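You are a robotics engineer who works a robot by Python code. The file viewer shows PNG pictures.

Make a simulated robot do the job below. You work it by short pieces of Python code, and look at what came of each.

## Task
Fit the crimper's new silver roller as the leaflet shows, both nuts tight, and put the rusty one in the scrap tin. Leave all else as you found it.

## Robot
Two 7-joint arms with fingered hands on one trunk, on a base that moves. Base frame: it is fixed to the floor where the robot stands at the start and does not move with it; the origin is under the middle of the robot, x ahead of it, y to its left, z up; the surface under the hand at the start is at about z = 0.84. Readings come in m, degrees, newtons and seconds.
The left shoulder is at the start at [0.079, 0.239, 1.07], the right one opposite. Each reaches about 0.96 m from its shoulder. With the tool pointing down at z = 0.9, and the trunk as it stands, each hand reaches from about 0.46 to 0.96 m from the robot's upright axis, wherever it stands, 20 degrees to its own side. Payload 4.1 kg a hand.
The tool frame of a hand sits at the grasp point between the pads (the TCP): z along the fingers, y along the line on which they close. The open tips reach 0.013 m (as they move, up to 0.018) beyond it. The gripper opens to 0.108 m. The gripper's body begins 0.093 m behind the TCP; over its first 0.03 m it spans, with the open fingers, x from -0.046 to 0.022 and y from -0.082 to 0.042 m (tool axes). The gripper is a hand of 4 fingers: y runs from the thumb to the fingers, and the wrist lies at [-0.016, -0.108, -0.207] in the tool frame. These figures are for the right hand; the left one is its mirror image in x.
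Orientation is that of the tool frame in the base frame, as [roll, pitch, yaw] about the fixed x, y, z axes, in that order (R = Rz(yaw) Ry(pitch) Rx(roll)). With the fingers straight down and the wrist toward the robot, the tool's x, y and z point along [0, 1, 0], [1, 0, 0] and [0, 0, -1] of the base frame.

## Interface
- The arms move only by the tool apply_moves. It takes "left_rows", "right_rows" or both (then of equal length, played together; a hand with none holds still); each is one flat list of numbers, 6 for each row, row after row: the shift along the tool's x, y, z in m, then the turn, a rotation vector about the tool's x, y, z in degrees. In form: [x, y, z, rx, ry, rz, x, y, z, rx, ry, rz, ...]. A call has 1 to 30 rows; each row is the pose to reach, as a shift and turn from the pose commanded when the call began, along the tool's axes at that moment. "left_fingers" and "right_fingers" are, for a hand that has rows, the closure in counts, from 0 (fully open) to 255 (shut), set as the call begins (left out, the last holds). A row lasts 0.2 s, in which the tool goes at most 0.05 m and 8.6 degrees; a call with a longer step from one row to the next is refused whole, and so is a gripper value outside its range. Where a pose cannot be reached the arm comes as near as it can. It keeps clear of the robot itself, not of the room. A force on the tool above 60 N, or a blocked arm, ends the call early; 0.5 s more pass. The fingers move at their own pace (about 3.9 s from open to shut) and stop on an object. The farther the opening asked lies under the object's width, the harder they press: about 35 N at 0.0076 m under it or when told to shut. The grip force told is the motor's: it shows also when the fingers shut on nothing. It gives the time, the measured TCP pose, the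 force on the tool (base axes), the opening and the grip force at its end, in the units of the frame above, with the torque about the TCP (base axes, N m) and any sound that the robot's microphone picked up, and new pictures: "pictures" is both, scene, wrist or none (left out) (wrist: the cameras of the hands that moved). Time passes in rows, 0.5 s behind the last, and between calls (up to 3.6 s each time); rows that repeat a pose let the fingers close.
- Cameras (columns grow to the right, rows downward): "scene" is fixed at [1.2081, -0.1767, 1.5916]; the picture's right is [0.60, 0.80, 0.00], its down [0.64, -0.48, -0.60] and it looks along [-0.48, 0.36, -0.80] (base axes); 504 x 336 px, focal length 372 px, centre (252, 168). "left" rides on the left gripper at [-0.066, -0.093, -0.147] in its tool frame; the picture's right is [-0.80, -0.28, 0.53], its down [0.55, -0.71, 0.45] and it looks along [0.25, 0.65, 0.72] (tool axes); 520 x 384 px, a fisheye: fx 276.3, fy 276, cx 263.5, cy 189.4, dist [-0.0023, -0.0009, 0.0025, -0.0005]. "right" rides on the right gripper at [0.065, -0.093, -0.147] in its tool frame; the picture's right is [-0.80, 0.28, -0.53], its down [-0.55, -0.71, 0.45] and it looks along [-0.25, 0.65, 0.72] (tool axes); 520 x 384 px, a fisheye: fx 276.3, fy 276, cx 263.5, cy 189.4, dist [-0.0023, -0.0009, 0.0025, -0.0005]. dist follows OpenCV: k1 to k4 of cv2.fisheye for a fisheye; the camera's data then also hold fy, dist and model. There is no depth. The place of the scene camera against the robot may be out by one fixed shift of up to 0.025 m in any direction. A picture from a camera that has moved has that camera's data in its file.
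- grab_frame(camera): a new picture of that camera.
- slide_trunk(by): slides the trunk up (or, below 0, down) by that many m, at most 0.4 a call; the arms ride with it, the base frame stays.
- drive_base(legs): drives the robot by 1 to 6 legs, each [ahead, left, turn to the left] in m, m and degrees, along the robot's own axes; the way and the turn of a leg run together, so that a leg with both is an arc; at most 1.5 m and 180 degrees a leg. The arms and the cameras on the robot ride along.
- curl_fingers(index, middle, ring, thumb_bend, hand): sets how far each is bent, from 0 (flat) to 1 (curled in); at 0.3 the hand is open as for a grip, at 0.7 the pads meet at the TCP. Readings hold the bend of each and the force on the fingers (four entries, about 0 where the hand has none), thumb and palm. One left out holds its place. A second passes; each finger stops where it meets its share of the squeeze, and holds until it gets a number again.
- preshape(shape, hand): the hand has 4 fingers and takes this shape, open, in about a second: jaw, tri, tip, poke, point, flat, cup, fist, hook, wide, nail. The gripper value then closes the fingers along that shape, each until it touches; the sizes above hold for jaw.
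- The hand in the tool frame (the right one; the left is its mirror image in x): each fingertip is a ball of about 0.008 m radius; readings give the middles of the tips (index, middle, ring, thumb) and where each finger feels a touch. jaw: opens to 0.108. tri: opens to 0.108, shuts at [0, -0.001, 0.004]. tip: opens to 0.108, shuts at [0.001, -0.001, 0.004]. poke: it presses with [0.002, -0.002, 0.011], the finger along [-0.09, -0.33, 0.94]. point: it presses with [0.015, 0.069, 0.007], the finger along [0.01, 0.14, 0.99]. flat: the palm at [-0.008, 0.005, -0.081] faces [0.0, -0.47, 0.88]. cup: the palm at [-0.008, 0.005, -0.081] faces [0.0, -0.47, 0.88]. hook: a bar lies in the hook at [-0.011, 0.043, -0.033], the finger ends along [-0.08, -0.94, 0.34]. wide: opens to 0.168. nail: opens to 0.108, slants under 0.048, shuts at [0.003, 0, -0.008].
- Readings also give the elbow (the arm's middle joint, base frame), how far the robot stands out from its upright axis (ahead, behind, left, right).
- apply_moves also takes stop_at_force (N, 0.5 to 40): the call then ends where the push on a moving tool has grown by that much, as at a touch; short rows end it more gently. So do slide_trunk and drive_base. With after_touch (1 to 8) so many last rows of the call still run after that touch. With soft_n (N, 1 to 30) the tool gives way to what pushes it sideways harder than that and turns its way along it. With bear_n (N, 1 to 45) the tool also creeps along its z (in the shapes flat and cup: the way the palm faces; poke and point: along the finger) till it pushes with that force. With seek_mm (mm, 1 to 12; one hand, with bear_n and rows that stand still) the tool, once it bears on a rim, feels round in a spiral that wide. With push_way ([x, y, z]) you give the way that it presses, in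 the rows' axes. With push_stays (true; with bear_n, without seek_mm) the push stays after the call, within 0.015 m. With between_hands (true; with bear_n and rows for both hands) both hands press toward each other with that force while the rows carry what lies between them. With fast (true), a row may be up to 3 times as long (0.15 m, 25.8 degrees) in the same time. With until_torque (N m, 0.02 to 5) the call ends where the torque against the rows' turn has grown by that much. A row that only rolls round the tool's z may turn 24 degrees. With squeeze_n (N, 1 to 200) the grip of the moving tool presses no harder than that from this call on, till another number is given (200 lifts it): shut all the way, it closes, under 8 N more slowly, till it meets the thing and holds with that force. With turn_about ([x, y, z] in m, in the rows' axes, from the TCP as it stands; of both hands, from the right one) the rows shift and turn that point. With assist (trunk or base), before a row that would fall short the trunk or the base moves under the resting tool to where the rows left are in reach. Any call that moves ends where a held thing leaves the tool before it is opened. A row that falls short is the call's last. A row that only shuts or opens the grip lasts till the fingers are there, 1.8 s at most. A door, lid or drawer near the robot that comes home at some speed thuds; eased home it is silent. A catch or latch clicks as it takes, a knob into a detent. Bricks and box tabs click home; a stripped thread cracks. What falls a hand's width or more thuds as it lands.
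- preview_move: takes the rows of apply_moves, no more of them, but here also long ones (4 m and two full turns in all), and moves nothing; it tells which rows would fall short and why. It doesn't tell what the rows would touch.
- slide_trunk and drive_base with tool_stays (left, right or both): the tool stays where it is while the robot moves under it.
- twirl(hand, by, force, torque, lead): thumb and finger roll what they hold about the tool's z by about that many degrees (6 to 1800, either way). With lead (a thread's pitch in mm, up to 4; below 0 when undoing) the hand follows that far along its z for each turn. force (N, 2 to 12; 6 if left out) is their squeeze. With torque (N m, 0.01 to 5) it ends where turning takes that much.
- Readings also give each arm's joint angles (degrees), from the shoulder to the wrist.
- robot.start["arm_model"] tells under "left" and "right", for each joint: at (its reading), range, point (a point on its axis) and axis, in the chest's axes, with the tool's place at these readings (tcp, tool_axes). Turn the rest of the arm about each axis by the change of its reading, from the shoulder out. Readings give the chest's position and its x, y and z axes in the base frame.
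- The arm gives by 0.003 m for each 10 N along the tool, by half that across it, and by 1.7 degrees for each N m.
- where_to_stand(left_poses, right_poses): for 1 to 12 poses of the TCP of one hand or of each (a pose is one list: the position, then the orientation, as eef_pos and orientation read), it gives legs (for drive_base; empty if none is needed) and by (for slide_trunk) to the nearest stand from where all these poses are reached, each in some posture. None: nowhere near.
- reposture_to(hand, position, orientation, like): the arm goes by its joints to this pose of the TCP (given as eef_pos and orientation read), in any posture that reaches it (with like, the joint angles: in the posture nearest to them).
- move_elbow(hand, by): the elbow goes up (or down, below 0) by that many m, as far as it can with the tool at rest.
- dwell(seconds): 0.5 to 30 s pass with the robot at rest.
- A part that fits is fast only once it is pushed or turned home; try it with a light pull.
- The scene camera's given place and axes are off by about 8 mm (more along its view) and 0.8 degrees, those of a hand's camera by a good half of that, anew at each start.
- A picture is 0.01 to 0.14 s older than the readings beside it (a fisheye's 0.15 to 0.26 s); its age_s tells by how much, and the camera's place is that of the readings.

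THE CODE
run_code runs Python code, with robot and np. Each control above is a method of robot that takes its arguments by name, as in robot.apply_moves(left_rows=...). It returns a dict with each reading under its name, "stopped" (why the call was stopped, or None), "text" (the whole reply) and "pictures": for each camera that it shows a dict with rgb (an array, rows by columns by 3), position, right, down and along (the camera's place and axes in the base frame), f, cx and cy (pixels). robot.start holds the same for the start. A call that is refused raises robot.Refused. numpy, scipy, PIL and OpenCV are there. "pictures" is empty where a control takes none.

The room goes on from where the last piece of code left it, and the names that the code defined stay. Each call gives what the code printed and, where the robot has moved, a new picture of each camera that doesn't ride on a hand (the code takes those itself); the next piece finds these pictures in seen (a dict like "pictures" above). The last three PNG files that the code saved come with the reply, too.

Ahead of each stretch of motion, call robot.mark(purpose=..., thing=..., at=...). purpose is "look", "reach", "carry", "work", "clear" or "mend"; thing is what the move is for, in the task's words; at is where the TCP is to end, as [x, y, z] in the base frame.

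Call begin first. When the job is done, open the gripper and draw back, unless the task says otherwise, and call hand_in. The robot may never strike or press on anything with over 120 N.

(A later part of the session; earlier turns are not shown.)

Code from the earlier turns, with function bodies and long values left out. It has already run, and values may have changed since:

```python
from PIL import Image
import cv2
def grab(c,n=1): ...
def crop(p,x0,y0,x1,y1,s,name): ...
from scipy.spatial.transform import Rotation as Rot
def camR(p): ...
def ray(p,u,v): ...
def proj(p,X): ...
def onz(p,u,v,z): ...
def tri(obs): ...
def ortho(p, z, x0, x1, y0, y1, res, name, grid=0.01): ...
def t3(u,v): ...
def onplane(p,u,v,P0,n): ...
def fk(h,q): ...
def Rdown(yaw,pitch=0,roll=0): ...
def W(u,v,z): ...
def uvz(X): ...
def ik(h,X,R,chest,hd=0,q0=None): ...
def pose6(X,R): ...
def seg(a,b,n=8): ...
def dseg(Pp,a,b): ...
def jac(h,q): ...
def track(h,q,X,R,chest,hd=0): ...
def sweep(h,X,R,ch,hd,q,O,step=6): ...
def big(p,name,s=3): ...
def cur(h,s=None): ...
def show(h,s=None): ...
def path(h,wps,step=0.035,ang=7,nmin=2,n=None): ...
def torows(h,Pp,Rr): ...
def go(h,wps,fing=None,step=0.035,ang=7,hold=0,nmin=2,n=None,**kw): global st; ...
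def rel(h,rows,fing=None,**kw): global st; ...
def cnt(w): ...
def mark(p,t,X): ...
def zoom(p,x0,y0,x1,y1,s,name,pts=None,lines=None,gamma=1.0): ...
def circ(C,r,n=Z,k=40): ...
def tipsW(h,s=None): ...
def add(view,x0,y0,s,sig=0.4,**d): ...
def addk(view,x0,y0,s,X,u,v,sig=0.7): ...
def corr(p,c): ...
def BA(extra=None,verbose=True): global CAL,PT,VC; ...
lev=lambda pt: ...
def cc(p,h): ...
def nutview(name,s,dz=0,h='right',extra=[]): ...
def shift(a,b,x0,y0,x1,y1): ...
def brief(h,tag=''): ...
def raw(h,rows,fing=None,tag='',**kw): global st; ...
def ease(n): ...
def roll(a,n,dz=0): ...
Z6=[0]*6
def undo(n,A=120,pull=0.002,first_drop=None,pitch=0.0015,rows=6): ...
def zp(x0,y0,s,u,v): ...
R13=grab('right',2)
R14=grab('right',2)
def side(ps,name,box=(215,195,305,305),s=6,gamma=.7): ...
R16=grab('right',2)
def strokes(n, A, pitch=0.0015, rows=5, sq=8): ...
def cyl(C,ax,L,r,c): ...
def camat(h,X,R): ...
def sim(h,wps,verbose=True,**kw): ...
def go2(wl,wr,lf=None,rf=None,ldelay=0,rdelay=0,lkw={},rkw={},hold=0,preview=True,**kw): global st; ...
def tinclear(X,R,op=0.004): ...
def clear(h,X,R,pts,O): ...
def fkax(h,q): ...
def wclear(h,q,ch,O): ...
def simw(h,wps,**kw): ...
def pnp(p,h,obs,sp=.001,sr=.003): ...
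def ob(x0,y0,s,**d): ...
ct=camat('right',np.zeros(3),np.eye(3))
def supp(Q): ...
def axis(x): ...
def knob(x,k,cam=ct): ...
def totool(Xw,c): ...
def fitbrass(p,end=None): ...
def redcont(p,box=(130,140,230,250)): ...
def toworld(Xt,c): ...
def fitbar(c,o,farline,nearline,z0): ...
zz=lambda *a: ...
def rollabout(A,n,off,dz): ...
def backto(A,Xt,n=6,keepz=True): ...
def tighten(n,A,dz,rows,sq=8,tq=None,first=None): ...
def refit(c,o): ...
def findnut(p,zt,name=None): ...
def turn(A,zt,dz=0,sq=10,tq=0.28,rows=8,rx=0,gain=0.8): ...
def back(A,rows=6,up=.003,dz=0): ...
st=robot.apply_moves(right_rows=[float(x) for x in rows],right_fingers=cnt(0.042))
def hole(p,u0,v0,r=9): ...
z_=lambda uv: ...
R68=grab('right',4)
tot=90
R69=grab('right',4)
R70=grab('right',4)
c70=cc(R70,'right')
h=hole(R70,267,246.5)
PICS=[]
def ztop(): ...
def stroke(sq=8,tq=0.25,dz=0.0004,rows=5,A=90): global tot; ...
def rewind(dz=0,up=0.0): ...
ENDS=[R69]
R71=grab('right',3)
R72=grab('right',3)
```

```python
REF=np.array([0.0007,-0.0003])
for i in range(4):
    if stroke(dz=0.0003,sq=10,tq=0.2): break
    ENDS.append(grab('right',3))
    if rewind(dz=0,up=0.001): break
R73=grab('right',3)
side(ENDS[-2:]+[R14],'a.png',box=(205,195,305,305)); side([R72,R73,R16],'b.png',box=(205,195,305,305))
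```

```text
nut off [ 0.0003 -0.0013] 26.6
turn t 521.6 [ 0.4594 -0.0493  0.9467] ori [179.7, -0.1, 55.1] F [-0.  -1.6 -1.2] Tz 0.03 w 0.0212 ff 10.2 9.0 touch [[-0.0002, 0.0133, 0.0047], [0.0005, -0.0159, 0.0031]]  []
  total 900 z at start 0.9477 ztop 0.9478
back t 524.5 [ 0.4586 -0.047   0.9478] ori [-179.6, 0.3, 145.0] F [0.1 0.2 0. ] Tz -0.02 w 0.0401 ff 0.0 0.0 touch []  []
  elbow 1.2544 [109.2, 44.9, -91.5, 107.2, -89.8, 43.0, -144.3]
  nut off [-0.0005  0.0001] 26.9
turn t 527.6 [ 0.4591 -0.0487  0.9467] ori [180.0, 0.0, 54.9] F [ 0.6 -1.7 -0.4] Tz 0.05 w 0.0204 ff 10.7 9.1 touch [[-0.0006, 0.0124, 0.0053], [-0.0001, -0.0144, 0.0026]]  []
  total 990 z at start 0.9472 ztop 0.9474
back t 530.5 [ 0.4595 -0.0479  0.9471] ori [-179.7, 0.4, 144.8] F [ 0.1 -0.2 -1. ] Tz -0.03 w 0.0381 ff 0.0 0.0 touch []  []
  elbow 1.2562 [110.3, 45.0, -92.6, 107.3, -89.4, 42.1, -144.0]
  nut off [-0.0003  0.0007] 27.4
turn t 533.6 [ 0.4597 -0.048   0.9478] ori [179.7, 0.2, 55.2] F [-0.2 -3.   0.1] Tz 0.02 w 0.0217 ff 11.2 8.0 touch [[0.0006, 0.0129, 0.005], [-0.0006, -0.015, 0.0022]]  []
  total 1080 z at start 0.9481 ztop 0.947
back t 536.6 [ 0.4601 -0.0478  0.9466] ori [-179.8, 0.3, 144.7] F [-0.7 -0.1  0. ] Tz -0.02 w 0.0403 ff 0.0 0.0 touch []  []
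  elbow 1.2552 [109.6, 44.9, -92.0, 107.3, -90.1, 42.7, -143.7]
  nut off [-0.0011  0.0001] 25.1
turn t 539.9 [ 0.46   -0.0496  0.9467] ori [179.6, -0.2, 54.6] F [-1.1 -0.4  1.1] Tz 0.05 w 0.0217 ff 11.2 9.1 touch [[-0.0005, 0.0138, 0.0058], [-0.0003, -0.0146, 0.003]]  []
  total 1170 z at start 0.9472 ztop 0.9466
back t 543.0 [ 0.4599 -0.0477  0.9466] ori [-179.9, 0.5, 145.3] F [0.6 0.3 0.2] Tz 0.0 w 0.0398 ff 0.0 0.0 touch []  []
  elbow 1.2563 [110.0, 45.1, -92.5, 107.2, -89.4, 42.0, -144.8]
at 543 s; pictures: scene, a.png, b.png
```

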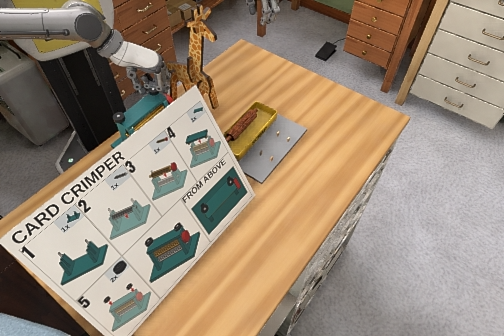

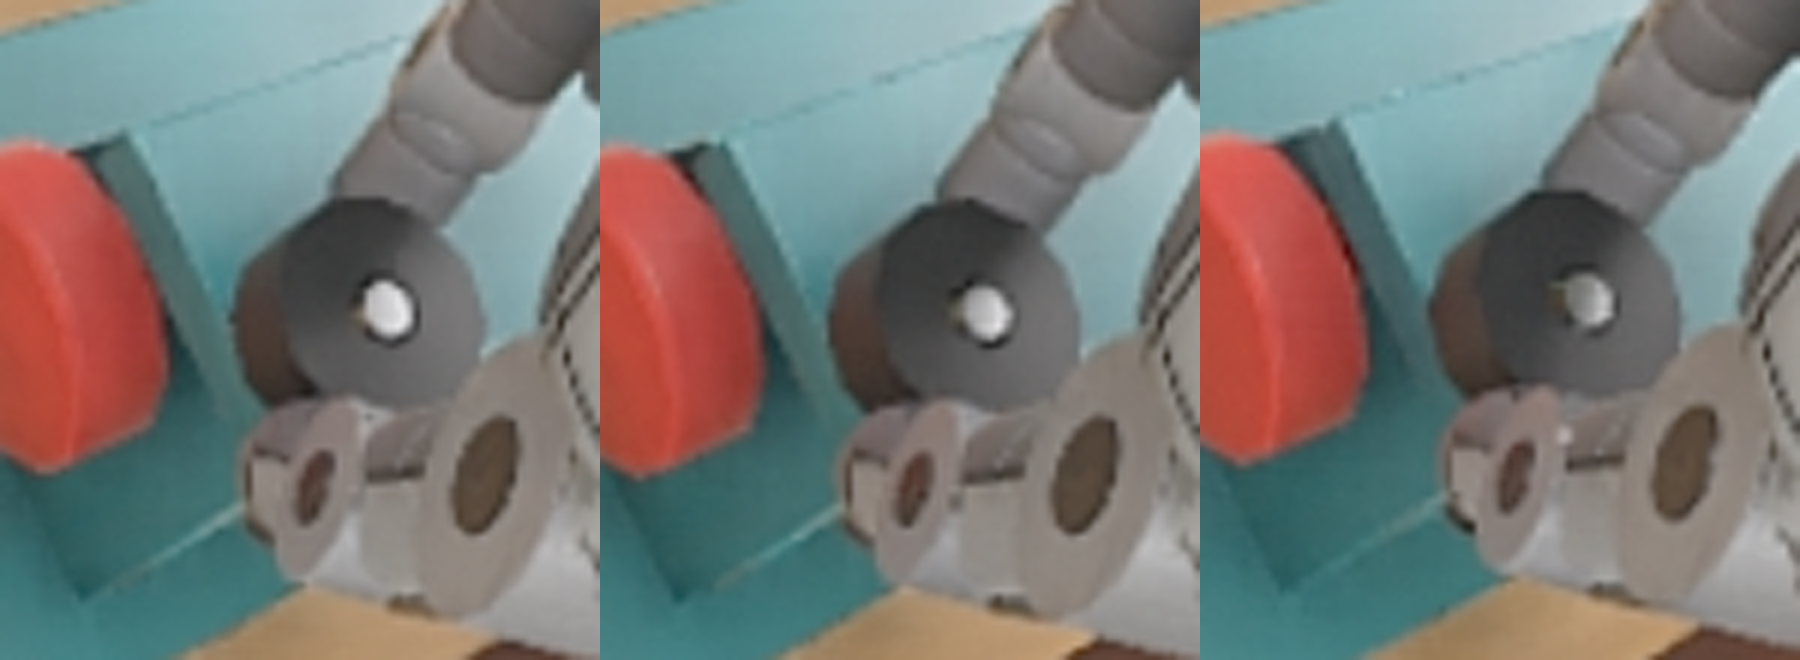

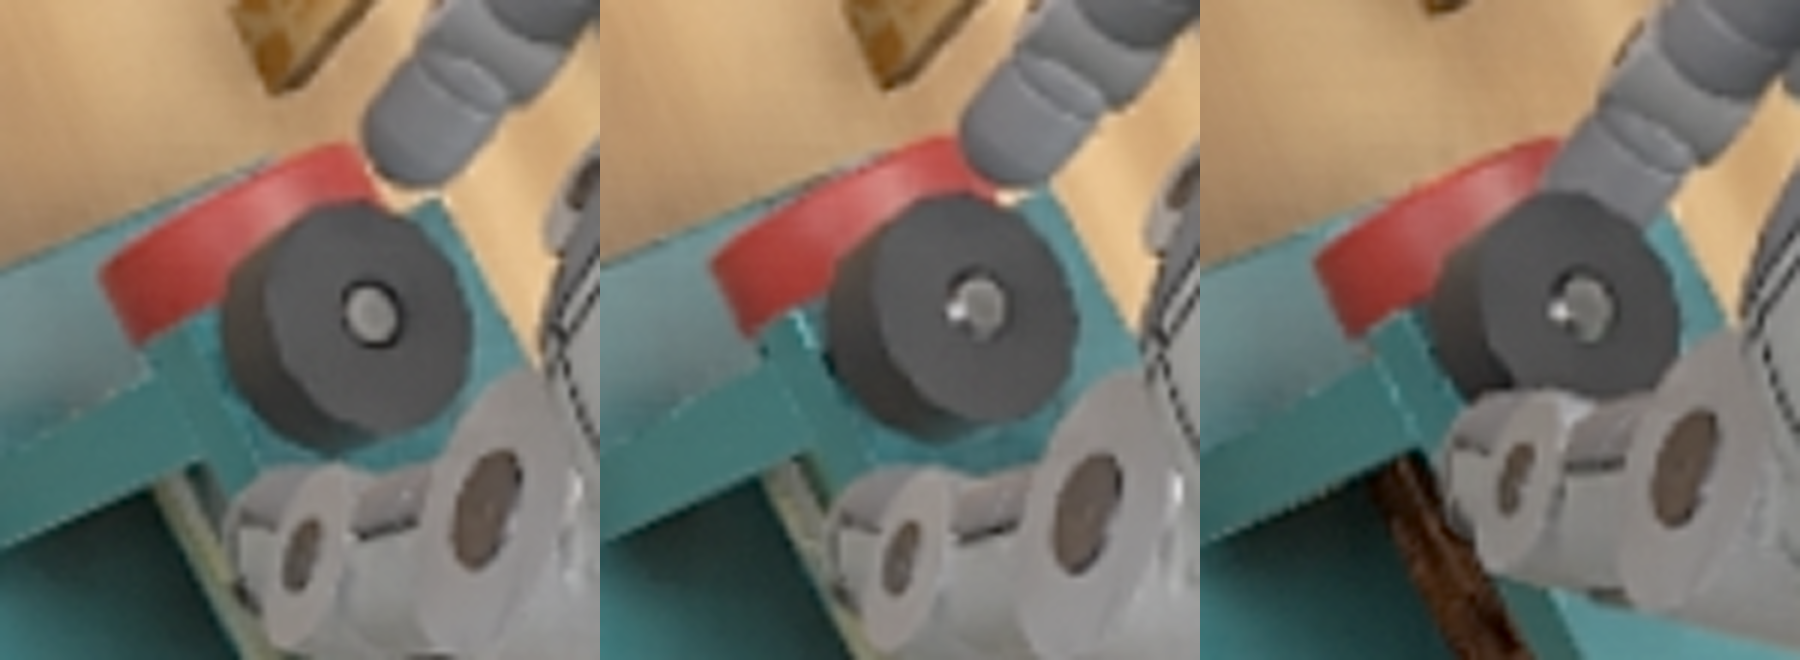

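```python
for i in range(3):
    res=stroke(dz=0.0001,sq=16,tq=0.25,rows=8)
    ENDS.append(grab('right',3))
    if res or st['right_ft_torque'][2]>0.12: break
    if rewind(dz=0,up=0.0015): break
R74=grab('right',3)
side([ENDS[-2],R74,R14],'a.png',box=(205,195,305,305))
print(st['text'][:200]); print(st['right_fingertips'],st['right_ft_torque'])
```

```text
nut off [-0.0009  0.0009] 27.2
turn t 546.7 [ 0.4601 -0.0495  0.9463] ori [179.9, 0.0, 55.2] F [-4.5 -1.7  0.1] Tz 0.05 w 0.0234 ff 15.3 15.5 touch [[-0.0004, 0.0133, 0.0051], [0.0006, -0.0156, 0.0031]]  []
  total 1260 z at start 0.9479 ztop 0.9463
back t 550.5 [ 0.4605 -0.0483  0.9446] ori [179.9, 0.4, 145.0] F [ 0.8 -0.  -0.7] Tz -0.01 w 0.0431 ff 0.0 0.0 touch []  []
  elbow 1.2557 [110.1, 45.1, -92.7, 107.2, -89.5, 41.8, -144.5]
  nut off [-0.0009  0.0011] 28.0
turn t 553.4 [ 0.461  -0.0482  0.9443] ori [179.7, 0.0, 55.3] F [-1.2 -1.7  0.4] Tz 0.18 w 0.0225 ff 15.6 14.4 touch [[0.0001, 0.0115, 0.0041], [-0.0004, -0.0165, 0.0033]]  []
  total 1349 z at start 0.948 ztop 0.9459
t: 553.4
left_eef_pos: [0.4575, 0.4139, 1.0292]
left_orientation: [179.8, 0.2, 92.1]
left_wrist_force: [-0.2, -0.2, 0.1]
left_ft_torque: [0.04, 0.01, 0.0]
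left_grip_width: 0.0431
left_grasp_force: 0.1
[[-0.0002, 0.0158, 0.0036], [-0.0089, -0.004, -0.0634], [-0.0265, -0.0043, -0.0703], [-0.0004, -0.0225, 0.0027]] [0.01, 0.0, 0.18]
at 553 s; pictures: scene, a.png
```

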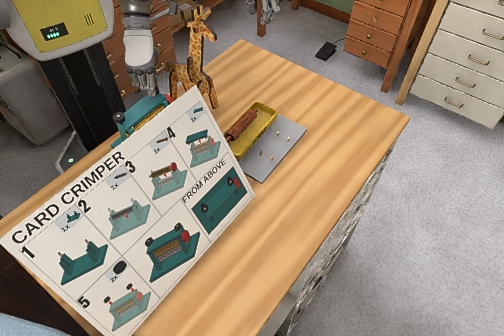

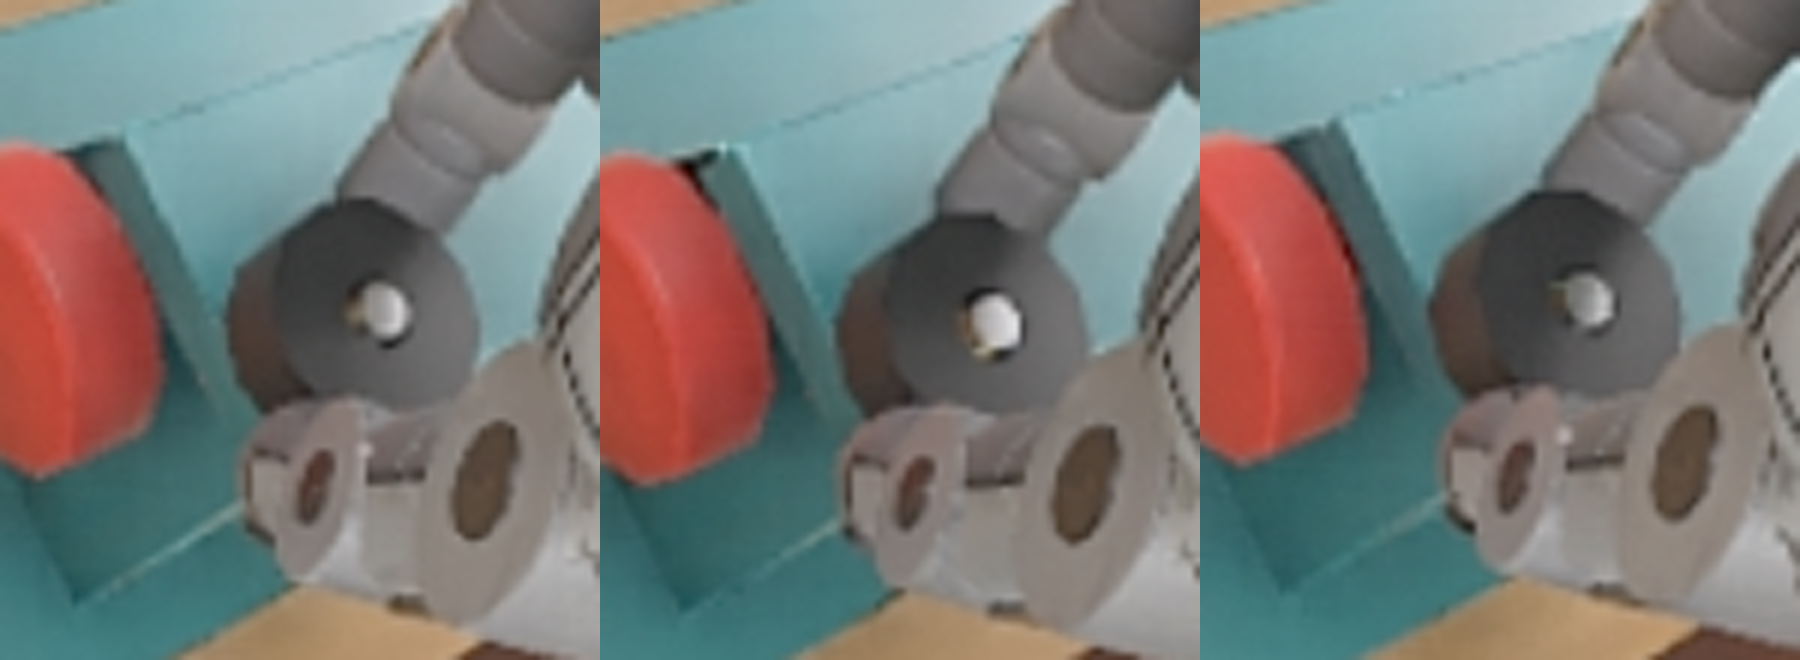

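```python
y0=st['right_orientation'][2]
raw('right',rollabout(14,3,[0,-0.002,0],0),until_torque=0.11,tag='snug')
tot+=y0-st['right_orientation'][2]; print(tot,st['right_fingertips'],st['right_ft_torque'])
R75=grab('right',3)
side([R74,R75],'a.png',box=(205,195,305,305),s=8)
zoom(R75,0,0,520,384,3,'b.png',gamma=.8)
for i in range(4):
    g=robot.grab_frame(camera='right'); print([k for k in g if k!='pictures'][:8], g.get('right_ft_torque'))
```

```text
snug t 554.5 [ 0.4611 -0.0483  0.9443] ori [179.7, 0.2, 41.2] F [-0.7 -1.7  0.7] Tz 0.21 w 0.0224 ff 15.9 14.8 touch [[0.0003, 0.0109, 0.0038], [0.0004, -0.0157, 0.0031]]  []
1363.5999999999997 [[0.0017, 0.0167, 0.0042], [-0.0089, -0.004, -0.0634], [-0.0265, -0.0043, -0.0703], [-0.0004, -0.0225, 0.0027]] [0.0, 0.0, 0.21]
['stopped', 'text', 'taken'] None
['stopped', 'text', 'taken'] None
['stopped', 'text', 'taken'] None
['stopped', 'text', 'taken'] None
at 554 s; pictures: scene, a.png, b.png
```

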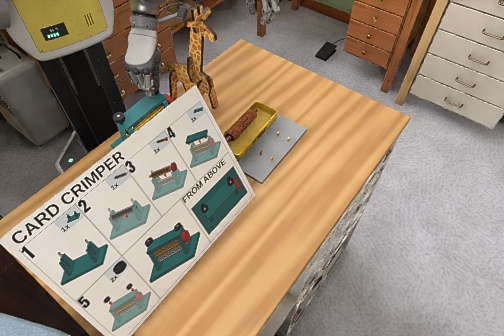

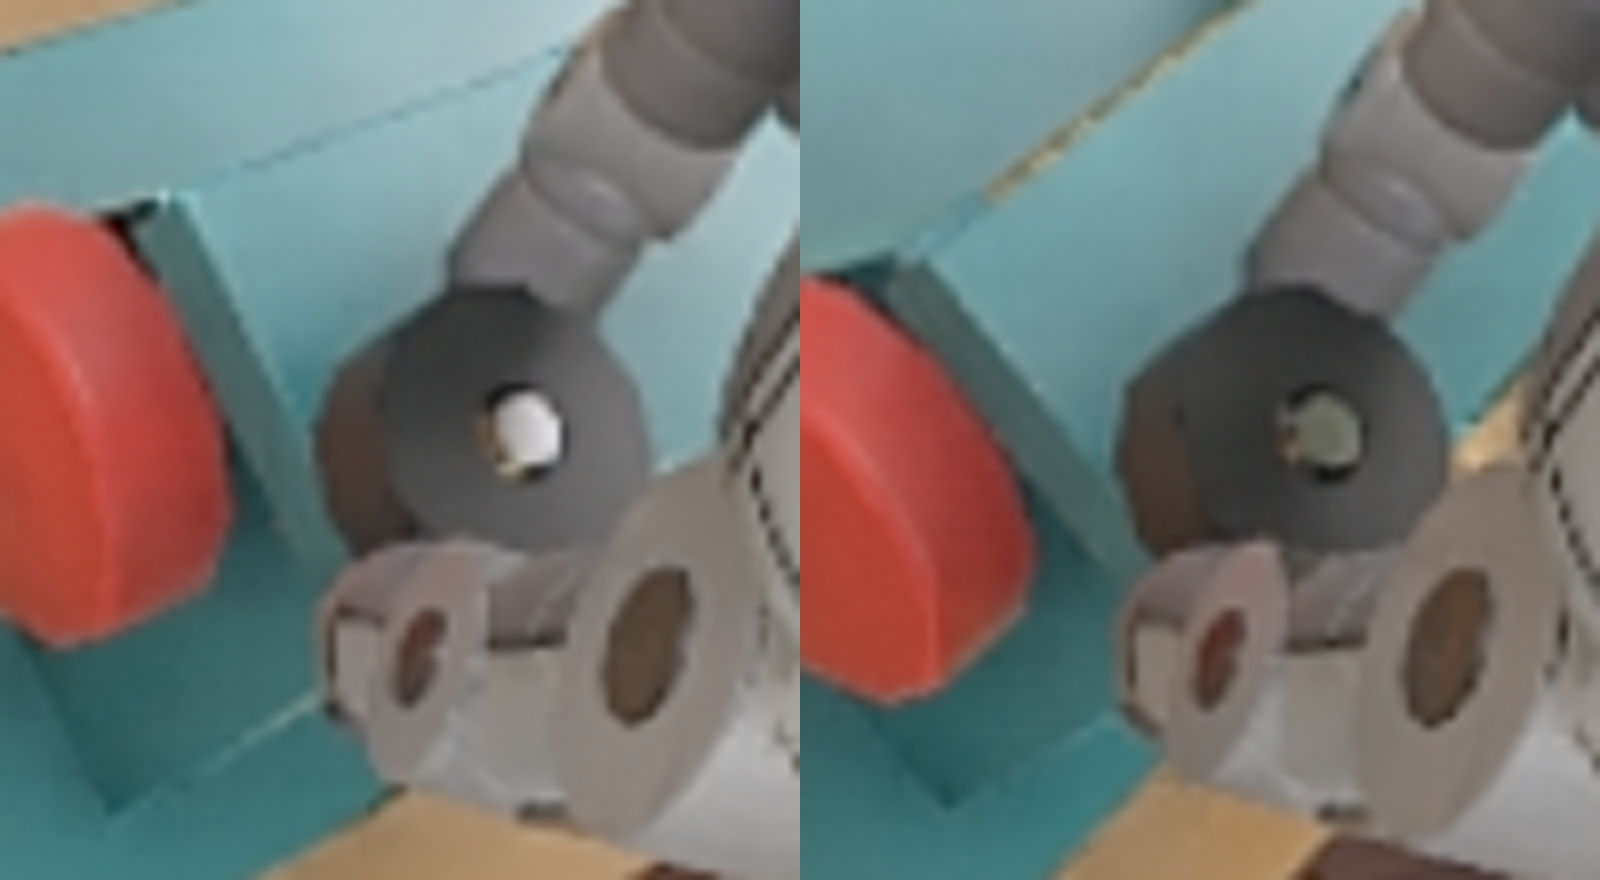

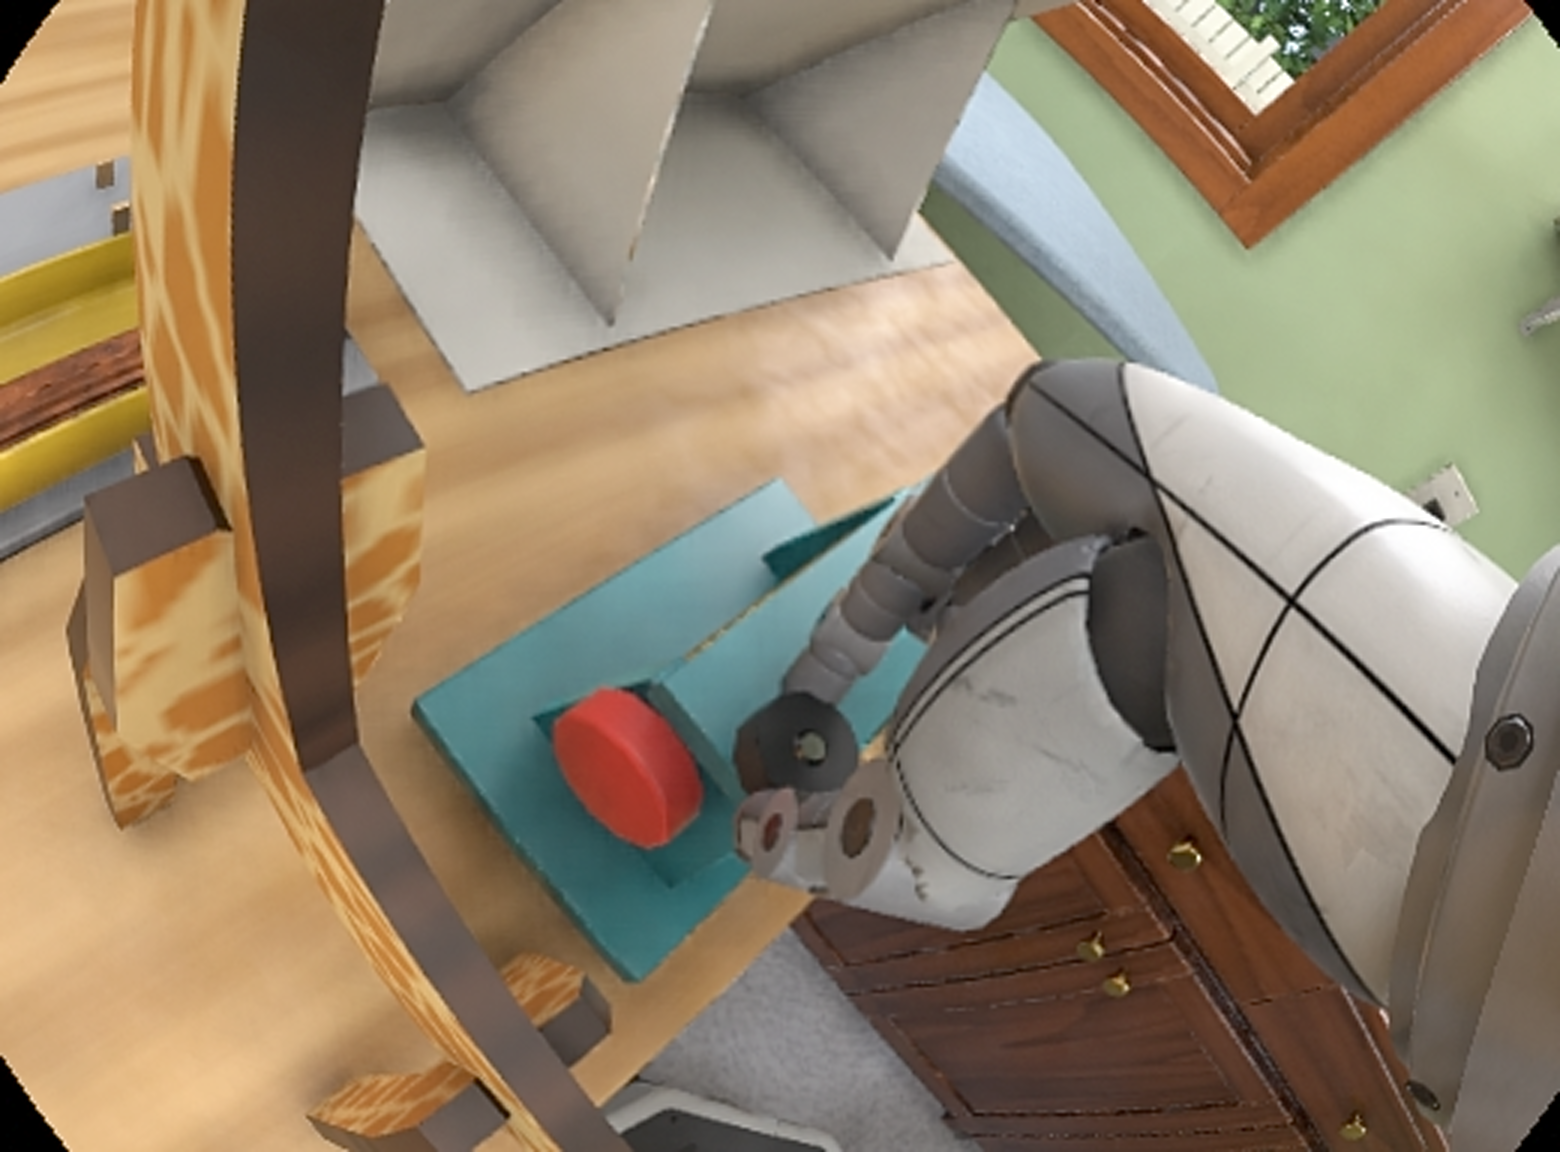

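```python
def rect(p,zt,xy,s=0.00006,n=600):
    g=(np.arange(n)-n/2)*s; XX,YY=np.meshgrid(g,g)
    P=np.stack([xy[0]-XX,xy[1]-YY,np.full_like(XX,zt)],-1).reshape(-1,3); Q=proj(ct,P).reshape(n,n,2).astype(np.float32)
    a=cv2.remap(p['rgb'],Q[...,0],Q[...,1],cv2.INTER_CUBIC); return (255*(a/255.)**.6).astype(np.uint8)
def ctr(p,zt=0.0):
    return findnut(p,zt)[0]
rowsA=[np.hstack([rect(p,0,ctr(p)) for p in ps]) for ps in ([ENDS[-2],PICS[-1],R74],[R75,R13,R14])]
Image.fromarray(np.vstack(rowsA)).save('a.png')
for n in ['R12','R13']:
    p=cc(globals()[n],'right'); Xt=toworld(np.zeros(3),p); y=toworld(np.array([0,1.,0]),p)-Xt; print(n,uvz(Xt),round(np.degrees(np.arctan2(y[1],y[0])),1))
```

```text
R12 [ 0.46   -0.0632  0.9722] -34.9
R13 [ 0.4604 -0.0641  0.9469] -35.3
at 554 s; pictures: a.png
```

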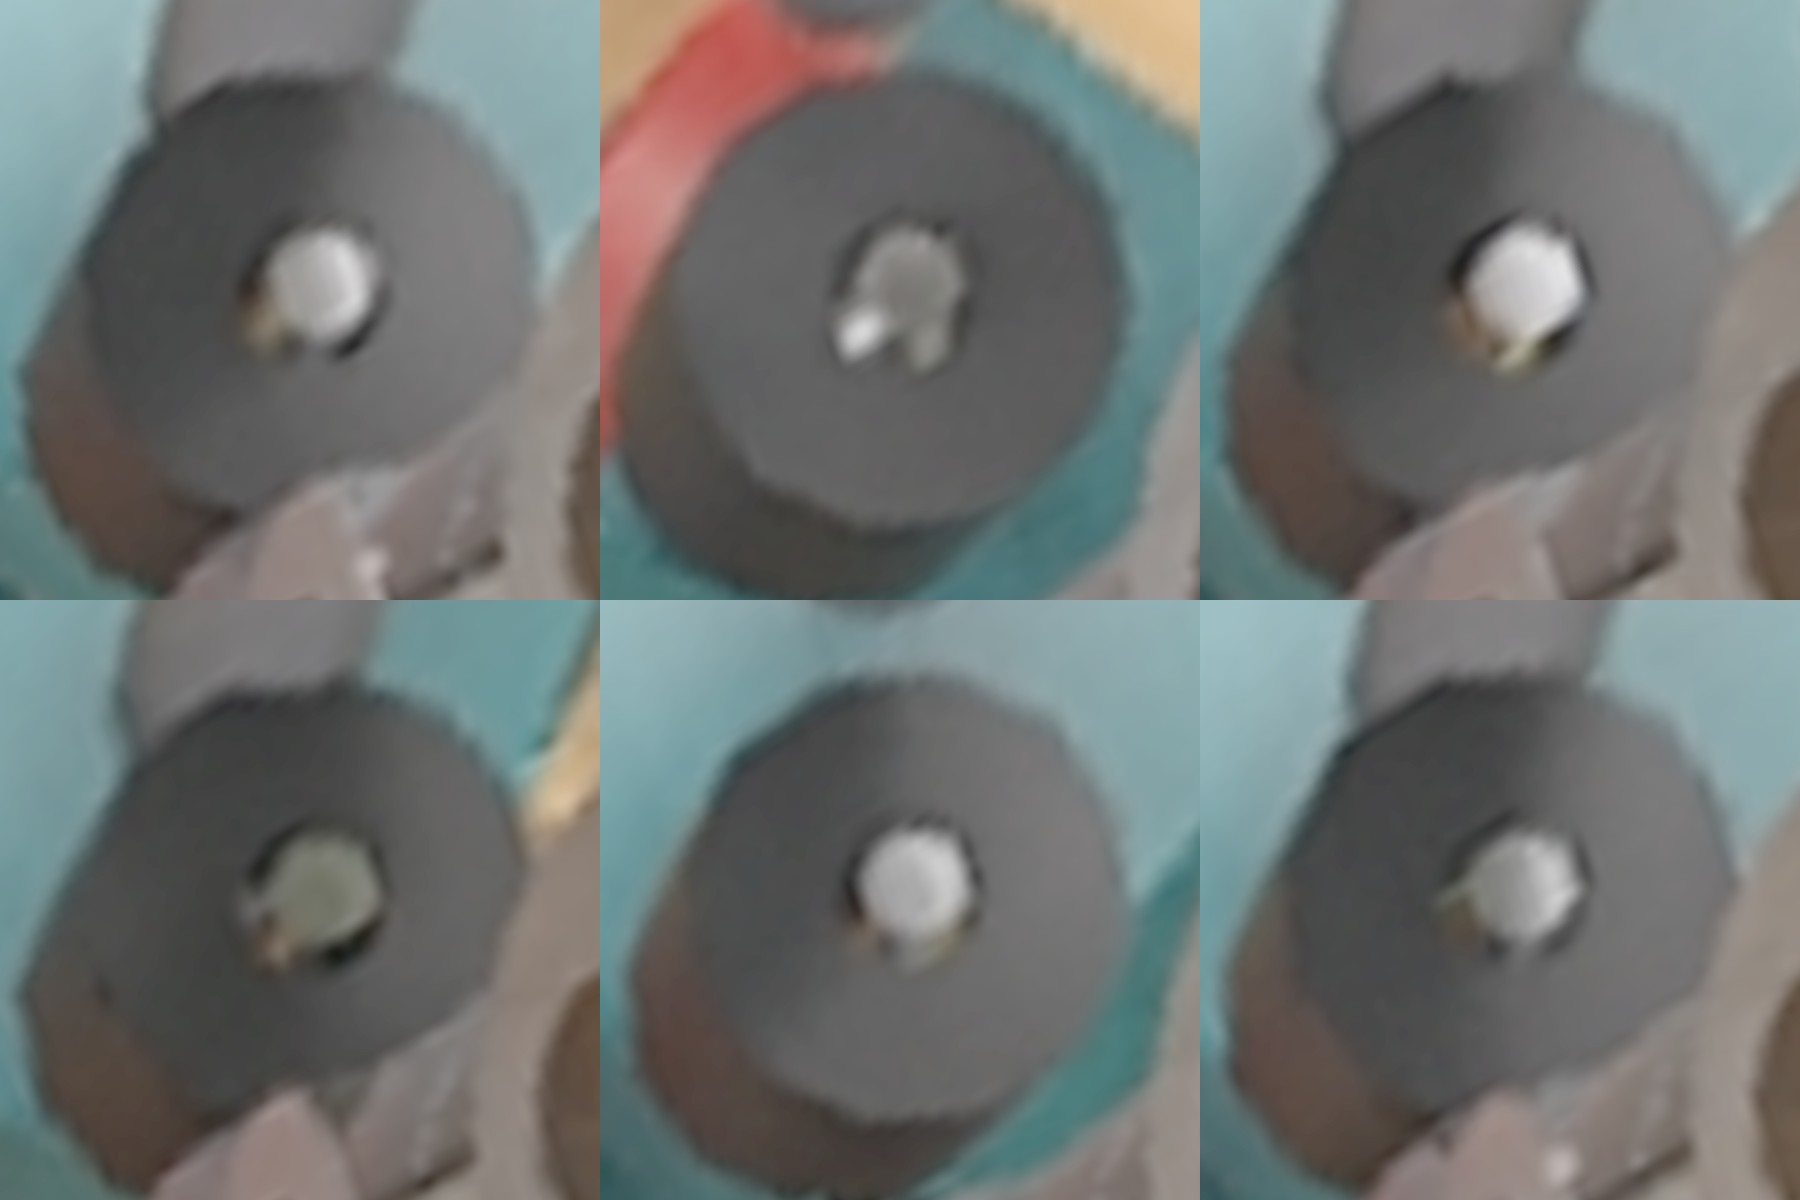

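```python
A=-56
off=np.array([0,-0.002,0]); b=off-Rot.from_euler('z',-14,degrees=True).apply(off)
raw('right',[Z6]+[[b[0]*e,b[1]*e,-0.0015,0,0,A*e] for e in ease(3)]+[[b[0],b[1],0,0,0,A]]*2,fing=cnt(0.04),tag='back')
R76=grab('right',3); print(findnut(R76,0.0005,'b.png'))
if not st['stopped'] and np.linalg.norm(st['right_wrist_force'])<4:
    REF=np.array([0.0003,-0.0008])
    y0=st['right_orientation'][2]
    res=turn(42,0.0005,dz=0,sq=21,tq=0.25,rows=7,gain=0.7); print(res,y0-st['right_orientation'][2])
    R77=grab('right',3)
    Image.fromarray(np.hstack([rect(p,0,ctr(p)) for p in (R75,R76,R77)])).save('a.png')
    print(st['text'][-400:],st['right_fingertips'],st['right_ft_torque'])
```

```text
back t 557.3 [ 0.4613 -0.0476  0.9459] ori [-180.0, 0.6, 96.8] F [-0.5  1.   0. ] Tz -0.01 w 0.0425 ff 0.0 0.0 touch []  []
(array([-0.0004, -0.0016]), np.float64(13.1))
  nut off [-0.0007 -0.0008] 11.6
lost 0.0
3.8, -96.9, 108.1, -100.0, 66.4, -82.2]
right_elbow: [0.3589, -0.2462, 1.3107]
right joints allow a turn about the tool's z of: [350.0, -60.0]
trunk travel left (down, up): [-0.576, 0.364]
robot x, y, heading: [-0.0501, 0.0004, 0.1]
stands out: [0.575, 0.289, 0.682, 0.317]
chest position: [-0.0461, 0.0023, 1.0678]
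chest axes: [[1.0, -0.0001, -0.0032], [0.0001, 1.0, -0.0019], [0.0032, 0.0019, 1.0]] [[0.0005, 0.0283, 0.0045], [-0.0098, -0.0046, -0.0505], [-0.0272, -0.0077, -0.0599], [-0.0026, -0.0289, 0.0032]] [-0.03, 0.02, -0.01]
at 557 s; pictures: scene, b.png, a.png
```

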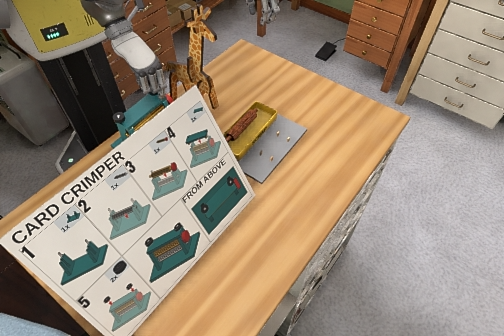

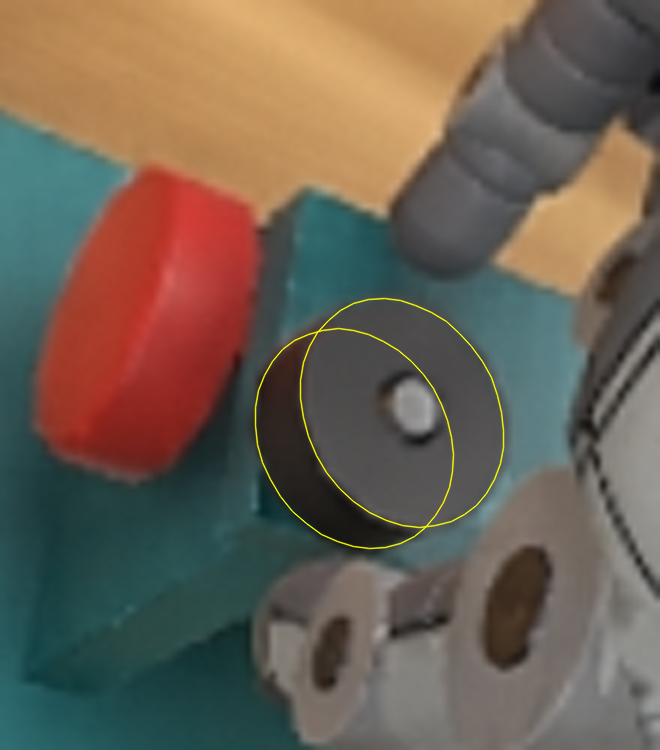

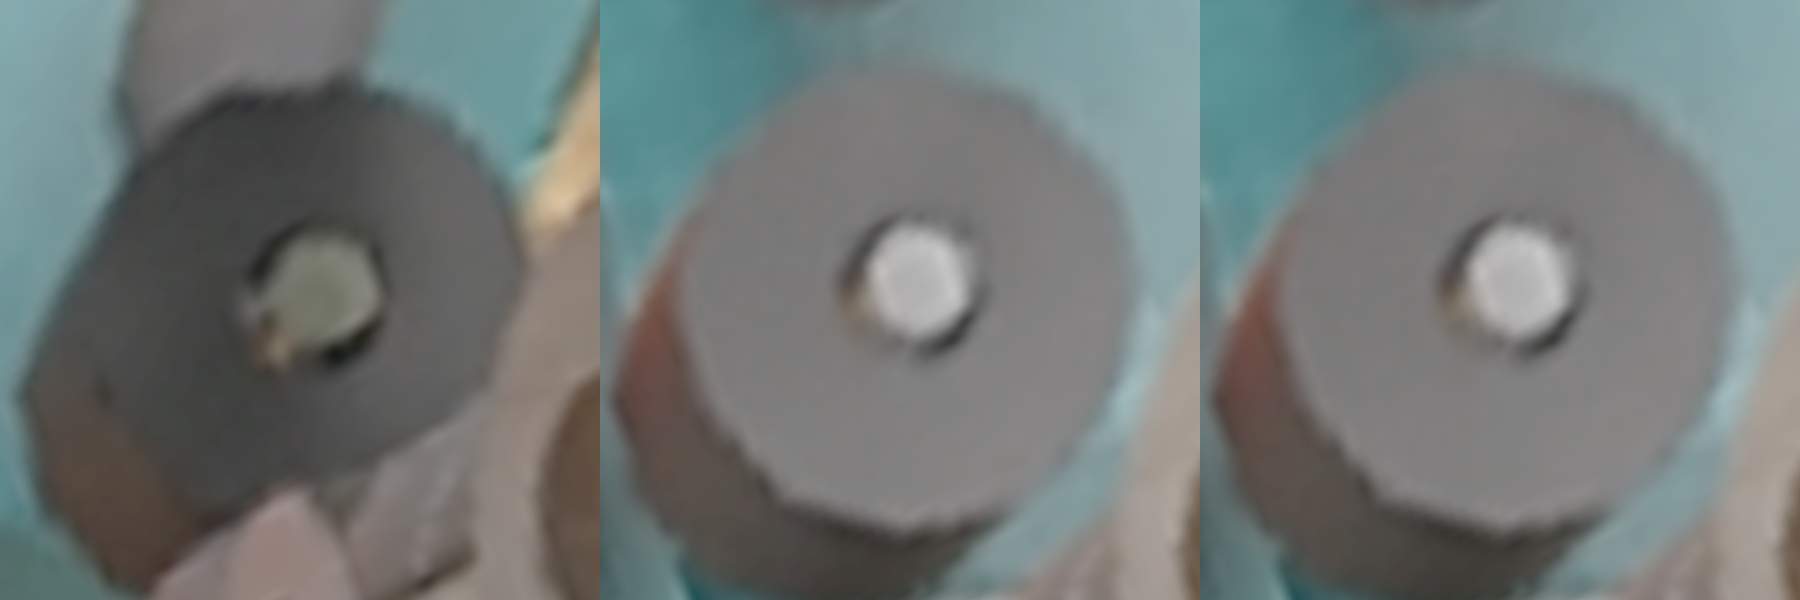

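```python
y0=st['right_orientation'][2]
d=[-0.0007,0.0]
rr=[[d[0],d[1],0]]*4+[[r_[0]+d[0],r_[1]+d[1]]+list(r_[2:]) for r_ in rollabout(42,7,[0,-0.0016,0],0)]
raw('right',rr,fing=255,squeeze_n=21,until_torque=0.25,tag='snug'); print(y0-st['right_orientation'][2])
R77=grab('right',3)
Image.fromarray(np.hstack([rect(p,0,ctr(p)) for p in (R75,R76,R77)])).save('a.png')
print(st['text'][-300:],st['right_fingertips'],st['right_ft_torque'])
```

```text
snug t 561.4 [ 0.4613 -0.0481  0.9464] ori [179.8, 0.2, 65.3] F [1.2 1.7 0.1] Tz 0.19 w 0.02 ff 21.0 20.3 touch [[-0.0001, 0.0102, 0.0038], [0.0001, -0.0174, 0.003]] stopped in row 10 (right hand): the torque grew by the amount asked; the commanded pose is now the measured one []
31.5
-0.0501, 0.0004, 0.1]
stands out: [0.575, 0.289, 0.683, 0.299]
chest position: [-0.046, 0.0028, 1.0688]
chest axes: [[1.0, 0.0001, -0.0033], [-0.0001, 1.0, -0.0023], [0.0033, 0.0023, 1.0]]
stopped in row 10 (right hand): the torque grew by the amount asked; the commanded pose is now the measured one [[-0.0003, 0.0151, 0.0045], [-0.0095, -0.003, -0.0631], [-0.0269, -0.003, -0.071], [-0.0005, -0.0218, 0.0031]] [0.04, 0.01, 0.19]
at 561 s; pictures: scene, a.png
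```

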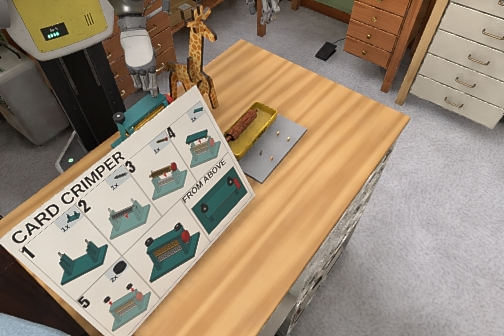

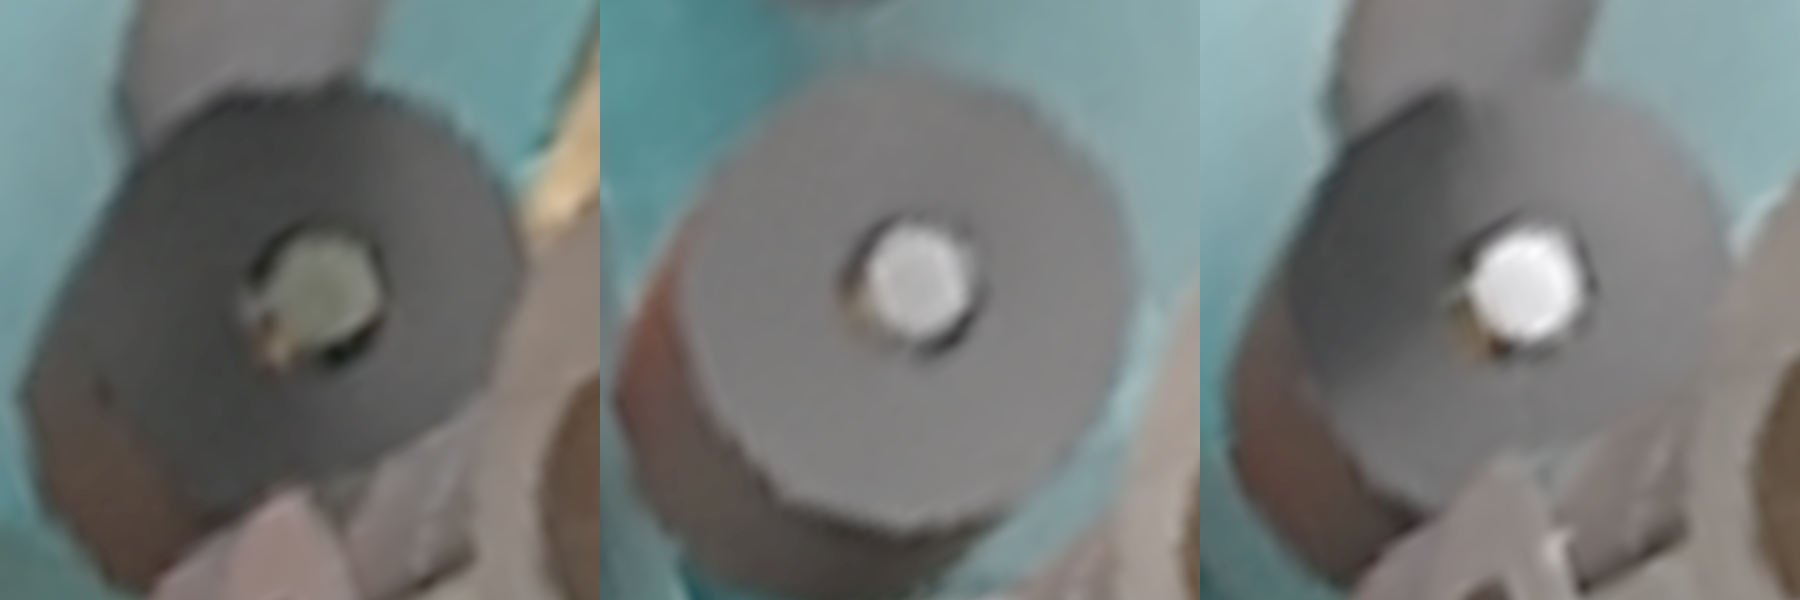

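```python
import linecache
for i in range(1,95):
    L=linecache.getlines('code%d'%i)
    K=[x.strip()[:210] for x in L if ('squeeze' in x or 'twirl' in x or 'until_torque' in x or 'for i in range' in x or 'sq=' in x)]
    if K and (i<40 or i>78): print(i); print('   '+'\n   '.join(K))
ps=[ENDS[-5],ENDS[-4],ENDS[-3],ENDS[-2],R74,R77,R13,R14]
ims=[rect(p,0,ctr(p),s=0.00008,n=440) for p in ps]
Image.fromarray(np.vstack([np.hstack(ims[:4]),np.hstack(ims[4:])])).save('a.png')
```

```text
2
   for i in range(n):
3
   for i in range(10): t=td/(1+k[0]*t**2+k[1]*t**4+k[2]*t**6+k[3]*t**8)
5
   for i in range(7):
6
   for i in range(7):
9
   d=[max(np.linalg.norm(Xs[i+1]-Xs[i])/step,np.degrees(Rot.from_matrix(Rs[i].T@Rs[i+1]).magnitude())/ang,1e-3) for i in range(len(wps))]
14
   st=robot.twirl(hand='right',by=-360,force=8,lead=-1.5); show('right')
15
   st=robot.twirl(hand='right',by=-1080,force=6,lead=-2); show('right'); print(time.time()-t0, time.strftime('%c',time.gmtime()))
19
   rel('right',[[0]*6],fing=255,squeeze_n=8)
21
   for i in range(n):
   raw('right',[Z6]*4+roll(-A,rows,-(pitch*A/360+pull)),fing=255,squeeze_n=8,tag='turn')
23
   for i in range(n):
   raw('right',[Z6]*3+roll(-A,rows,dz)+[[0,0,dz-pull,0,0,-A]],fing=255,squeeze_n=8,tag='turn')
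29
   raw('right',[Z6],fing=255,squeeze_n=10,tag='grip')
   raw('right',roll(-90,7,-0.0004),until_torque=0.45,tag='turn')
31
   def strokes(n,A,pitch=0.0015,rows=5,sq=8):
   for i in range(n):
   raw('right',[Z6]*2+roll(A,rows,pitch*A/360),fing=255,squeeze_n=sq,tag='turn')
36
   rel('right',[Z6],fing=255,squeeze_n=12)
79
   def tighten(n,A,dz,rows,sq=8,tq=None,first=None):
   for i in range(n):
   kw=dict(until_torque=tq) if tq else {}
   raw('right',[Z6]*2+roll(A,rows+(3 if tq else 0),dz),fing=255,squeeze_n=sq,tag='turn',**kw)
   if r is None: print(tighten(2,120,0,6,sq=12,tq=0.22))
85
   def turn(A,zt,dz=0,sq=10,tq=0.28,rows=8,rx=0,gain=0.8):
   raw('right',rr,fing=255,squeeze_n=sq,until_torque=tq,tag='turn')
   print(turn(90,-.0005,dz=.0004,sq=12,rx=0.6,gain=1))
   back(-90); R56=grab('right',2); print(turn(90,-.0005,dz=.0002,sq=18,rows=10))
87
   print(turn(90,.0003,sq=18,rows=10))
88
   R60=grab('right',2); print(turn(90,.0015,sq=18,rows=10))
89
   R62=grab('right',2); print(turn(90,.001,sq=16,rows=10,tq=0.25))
at 561 s; pictures: a.png
```

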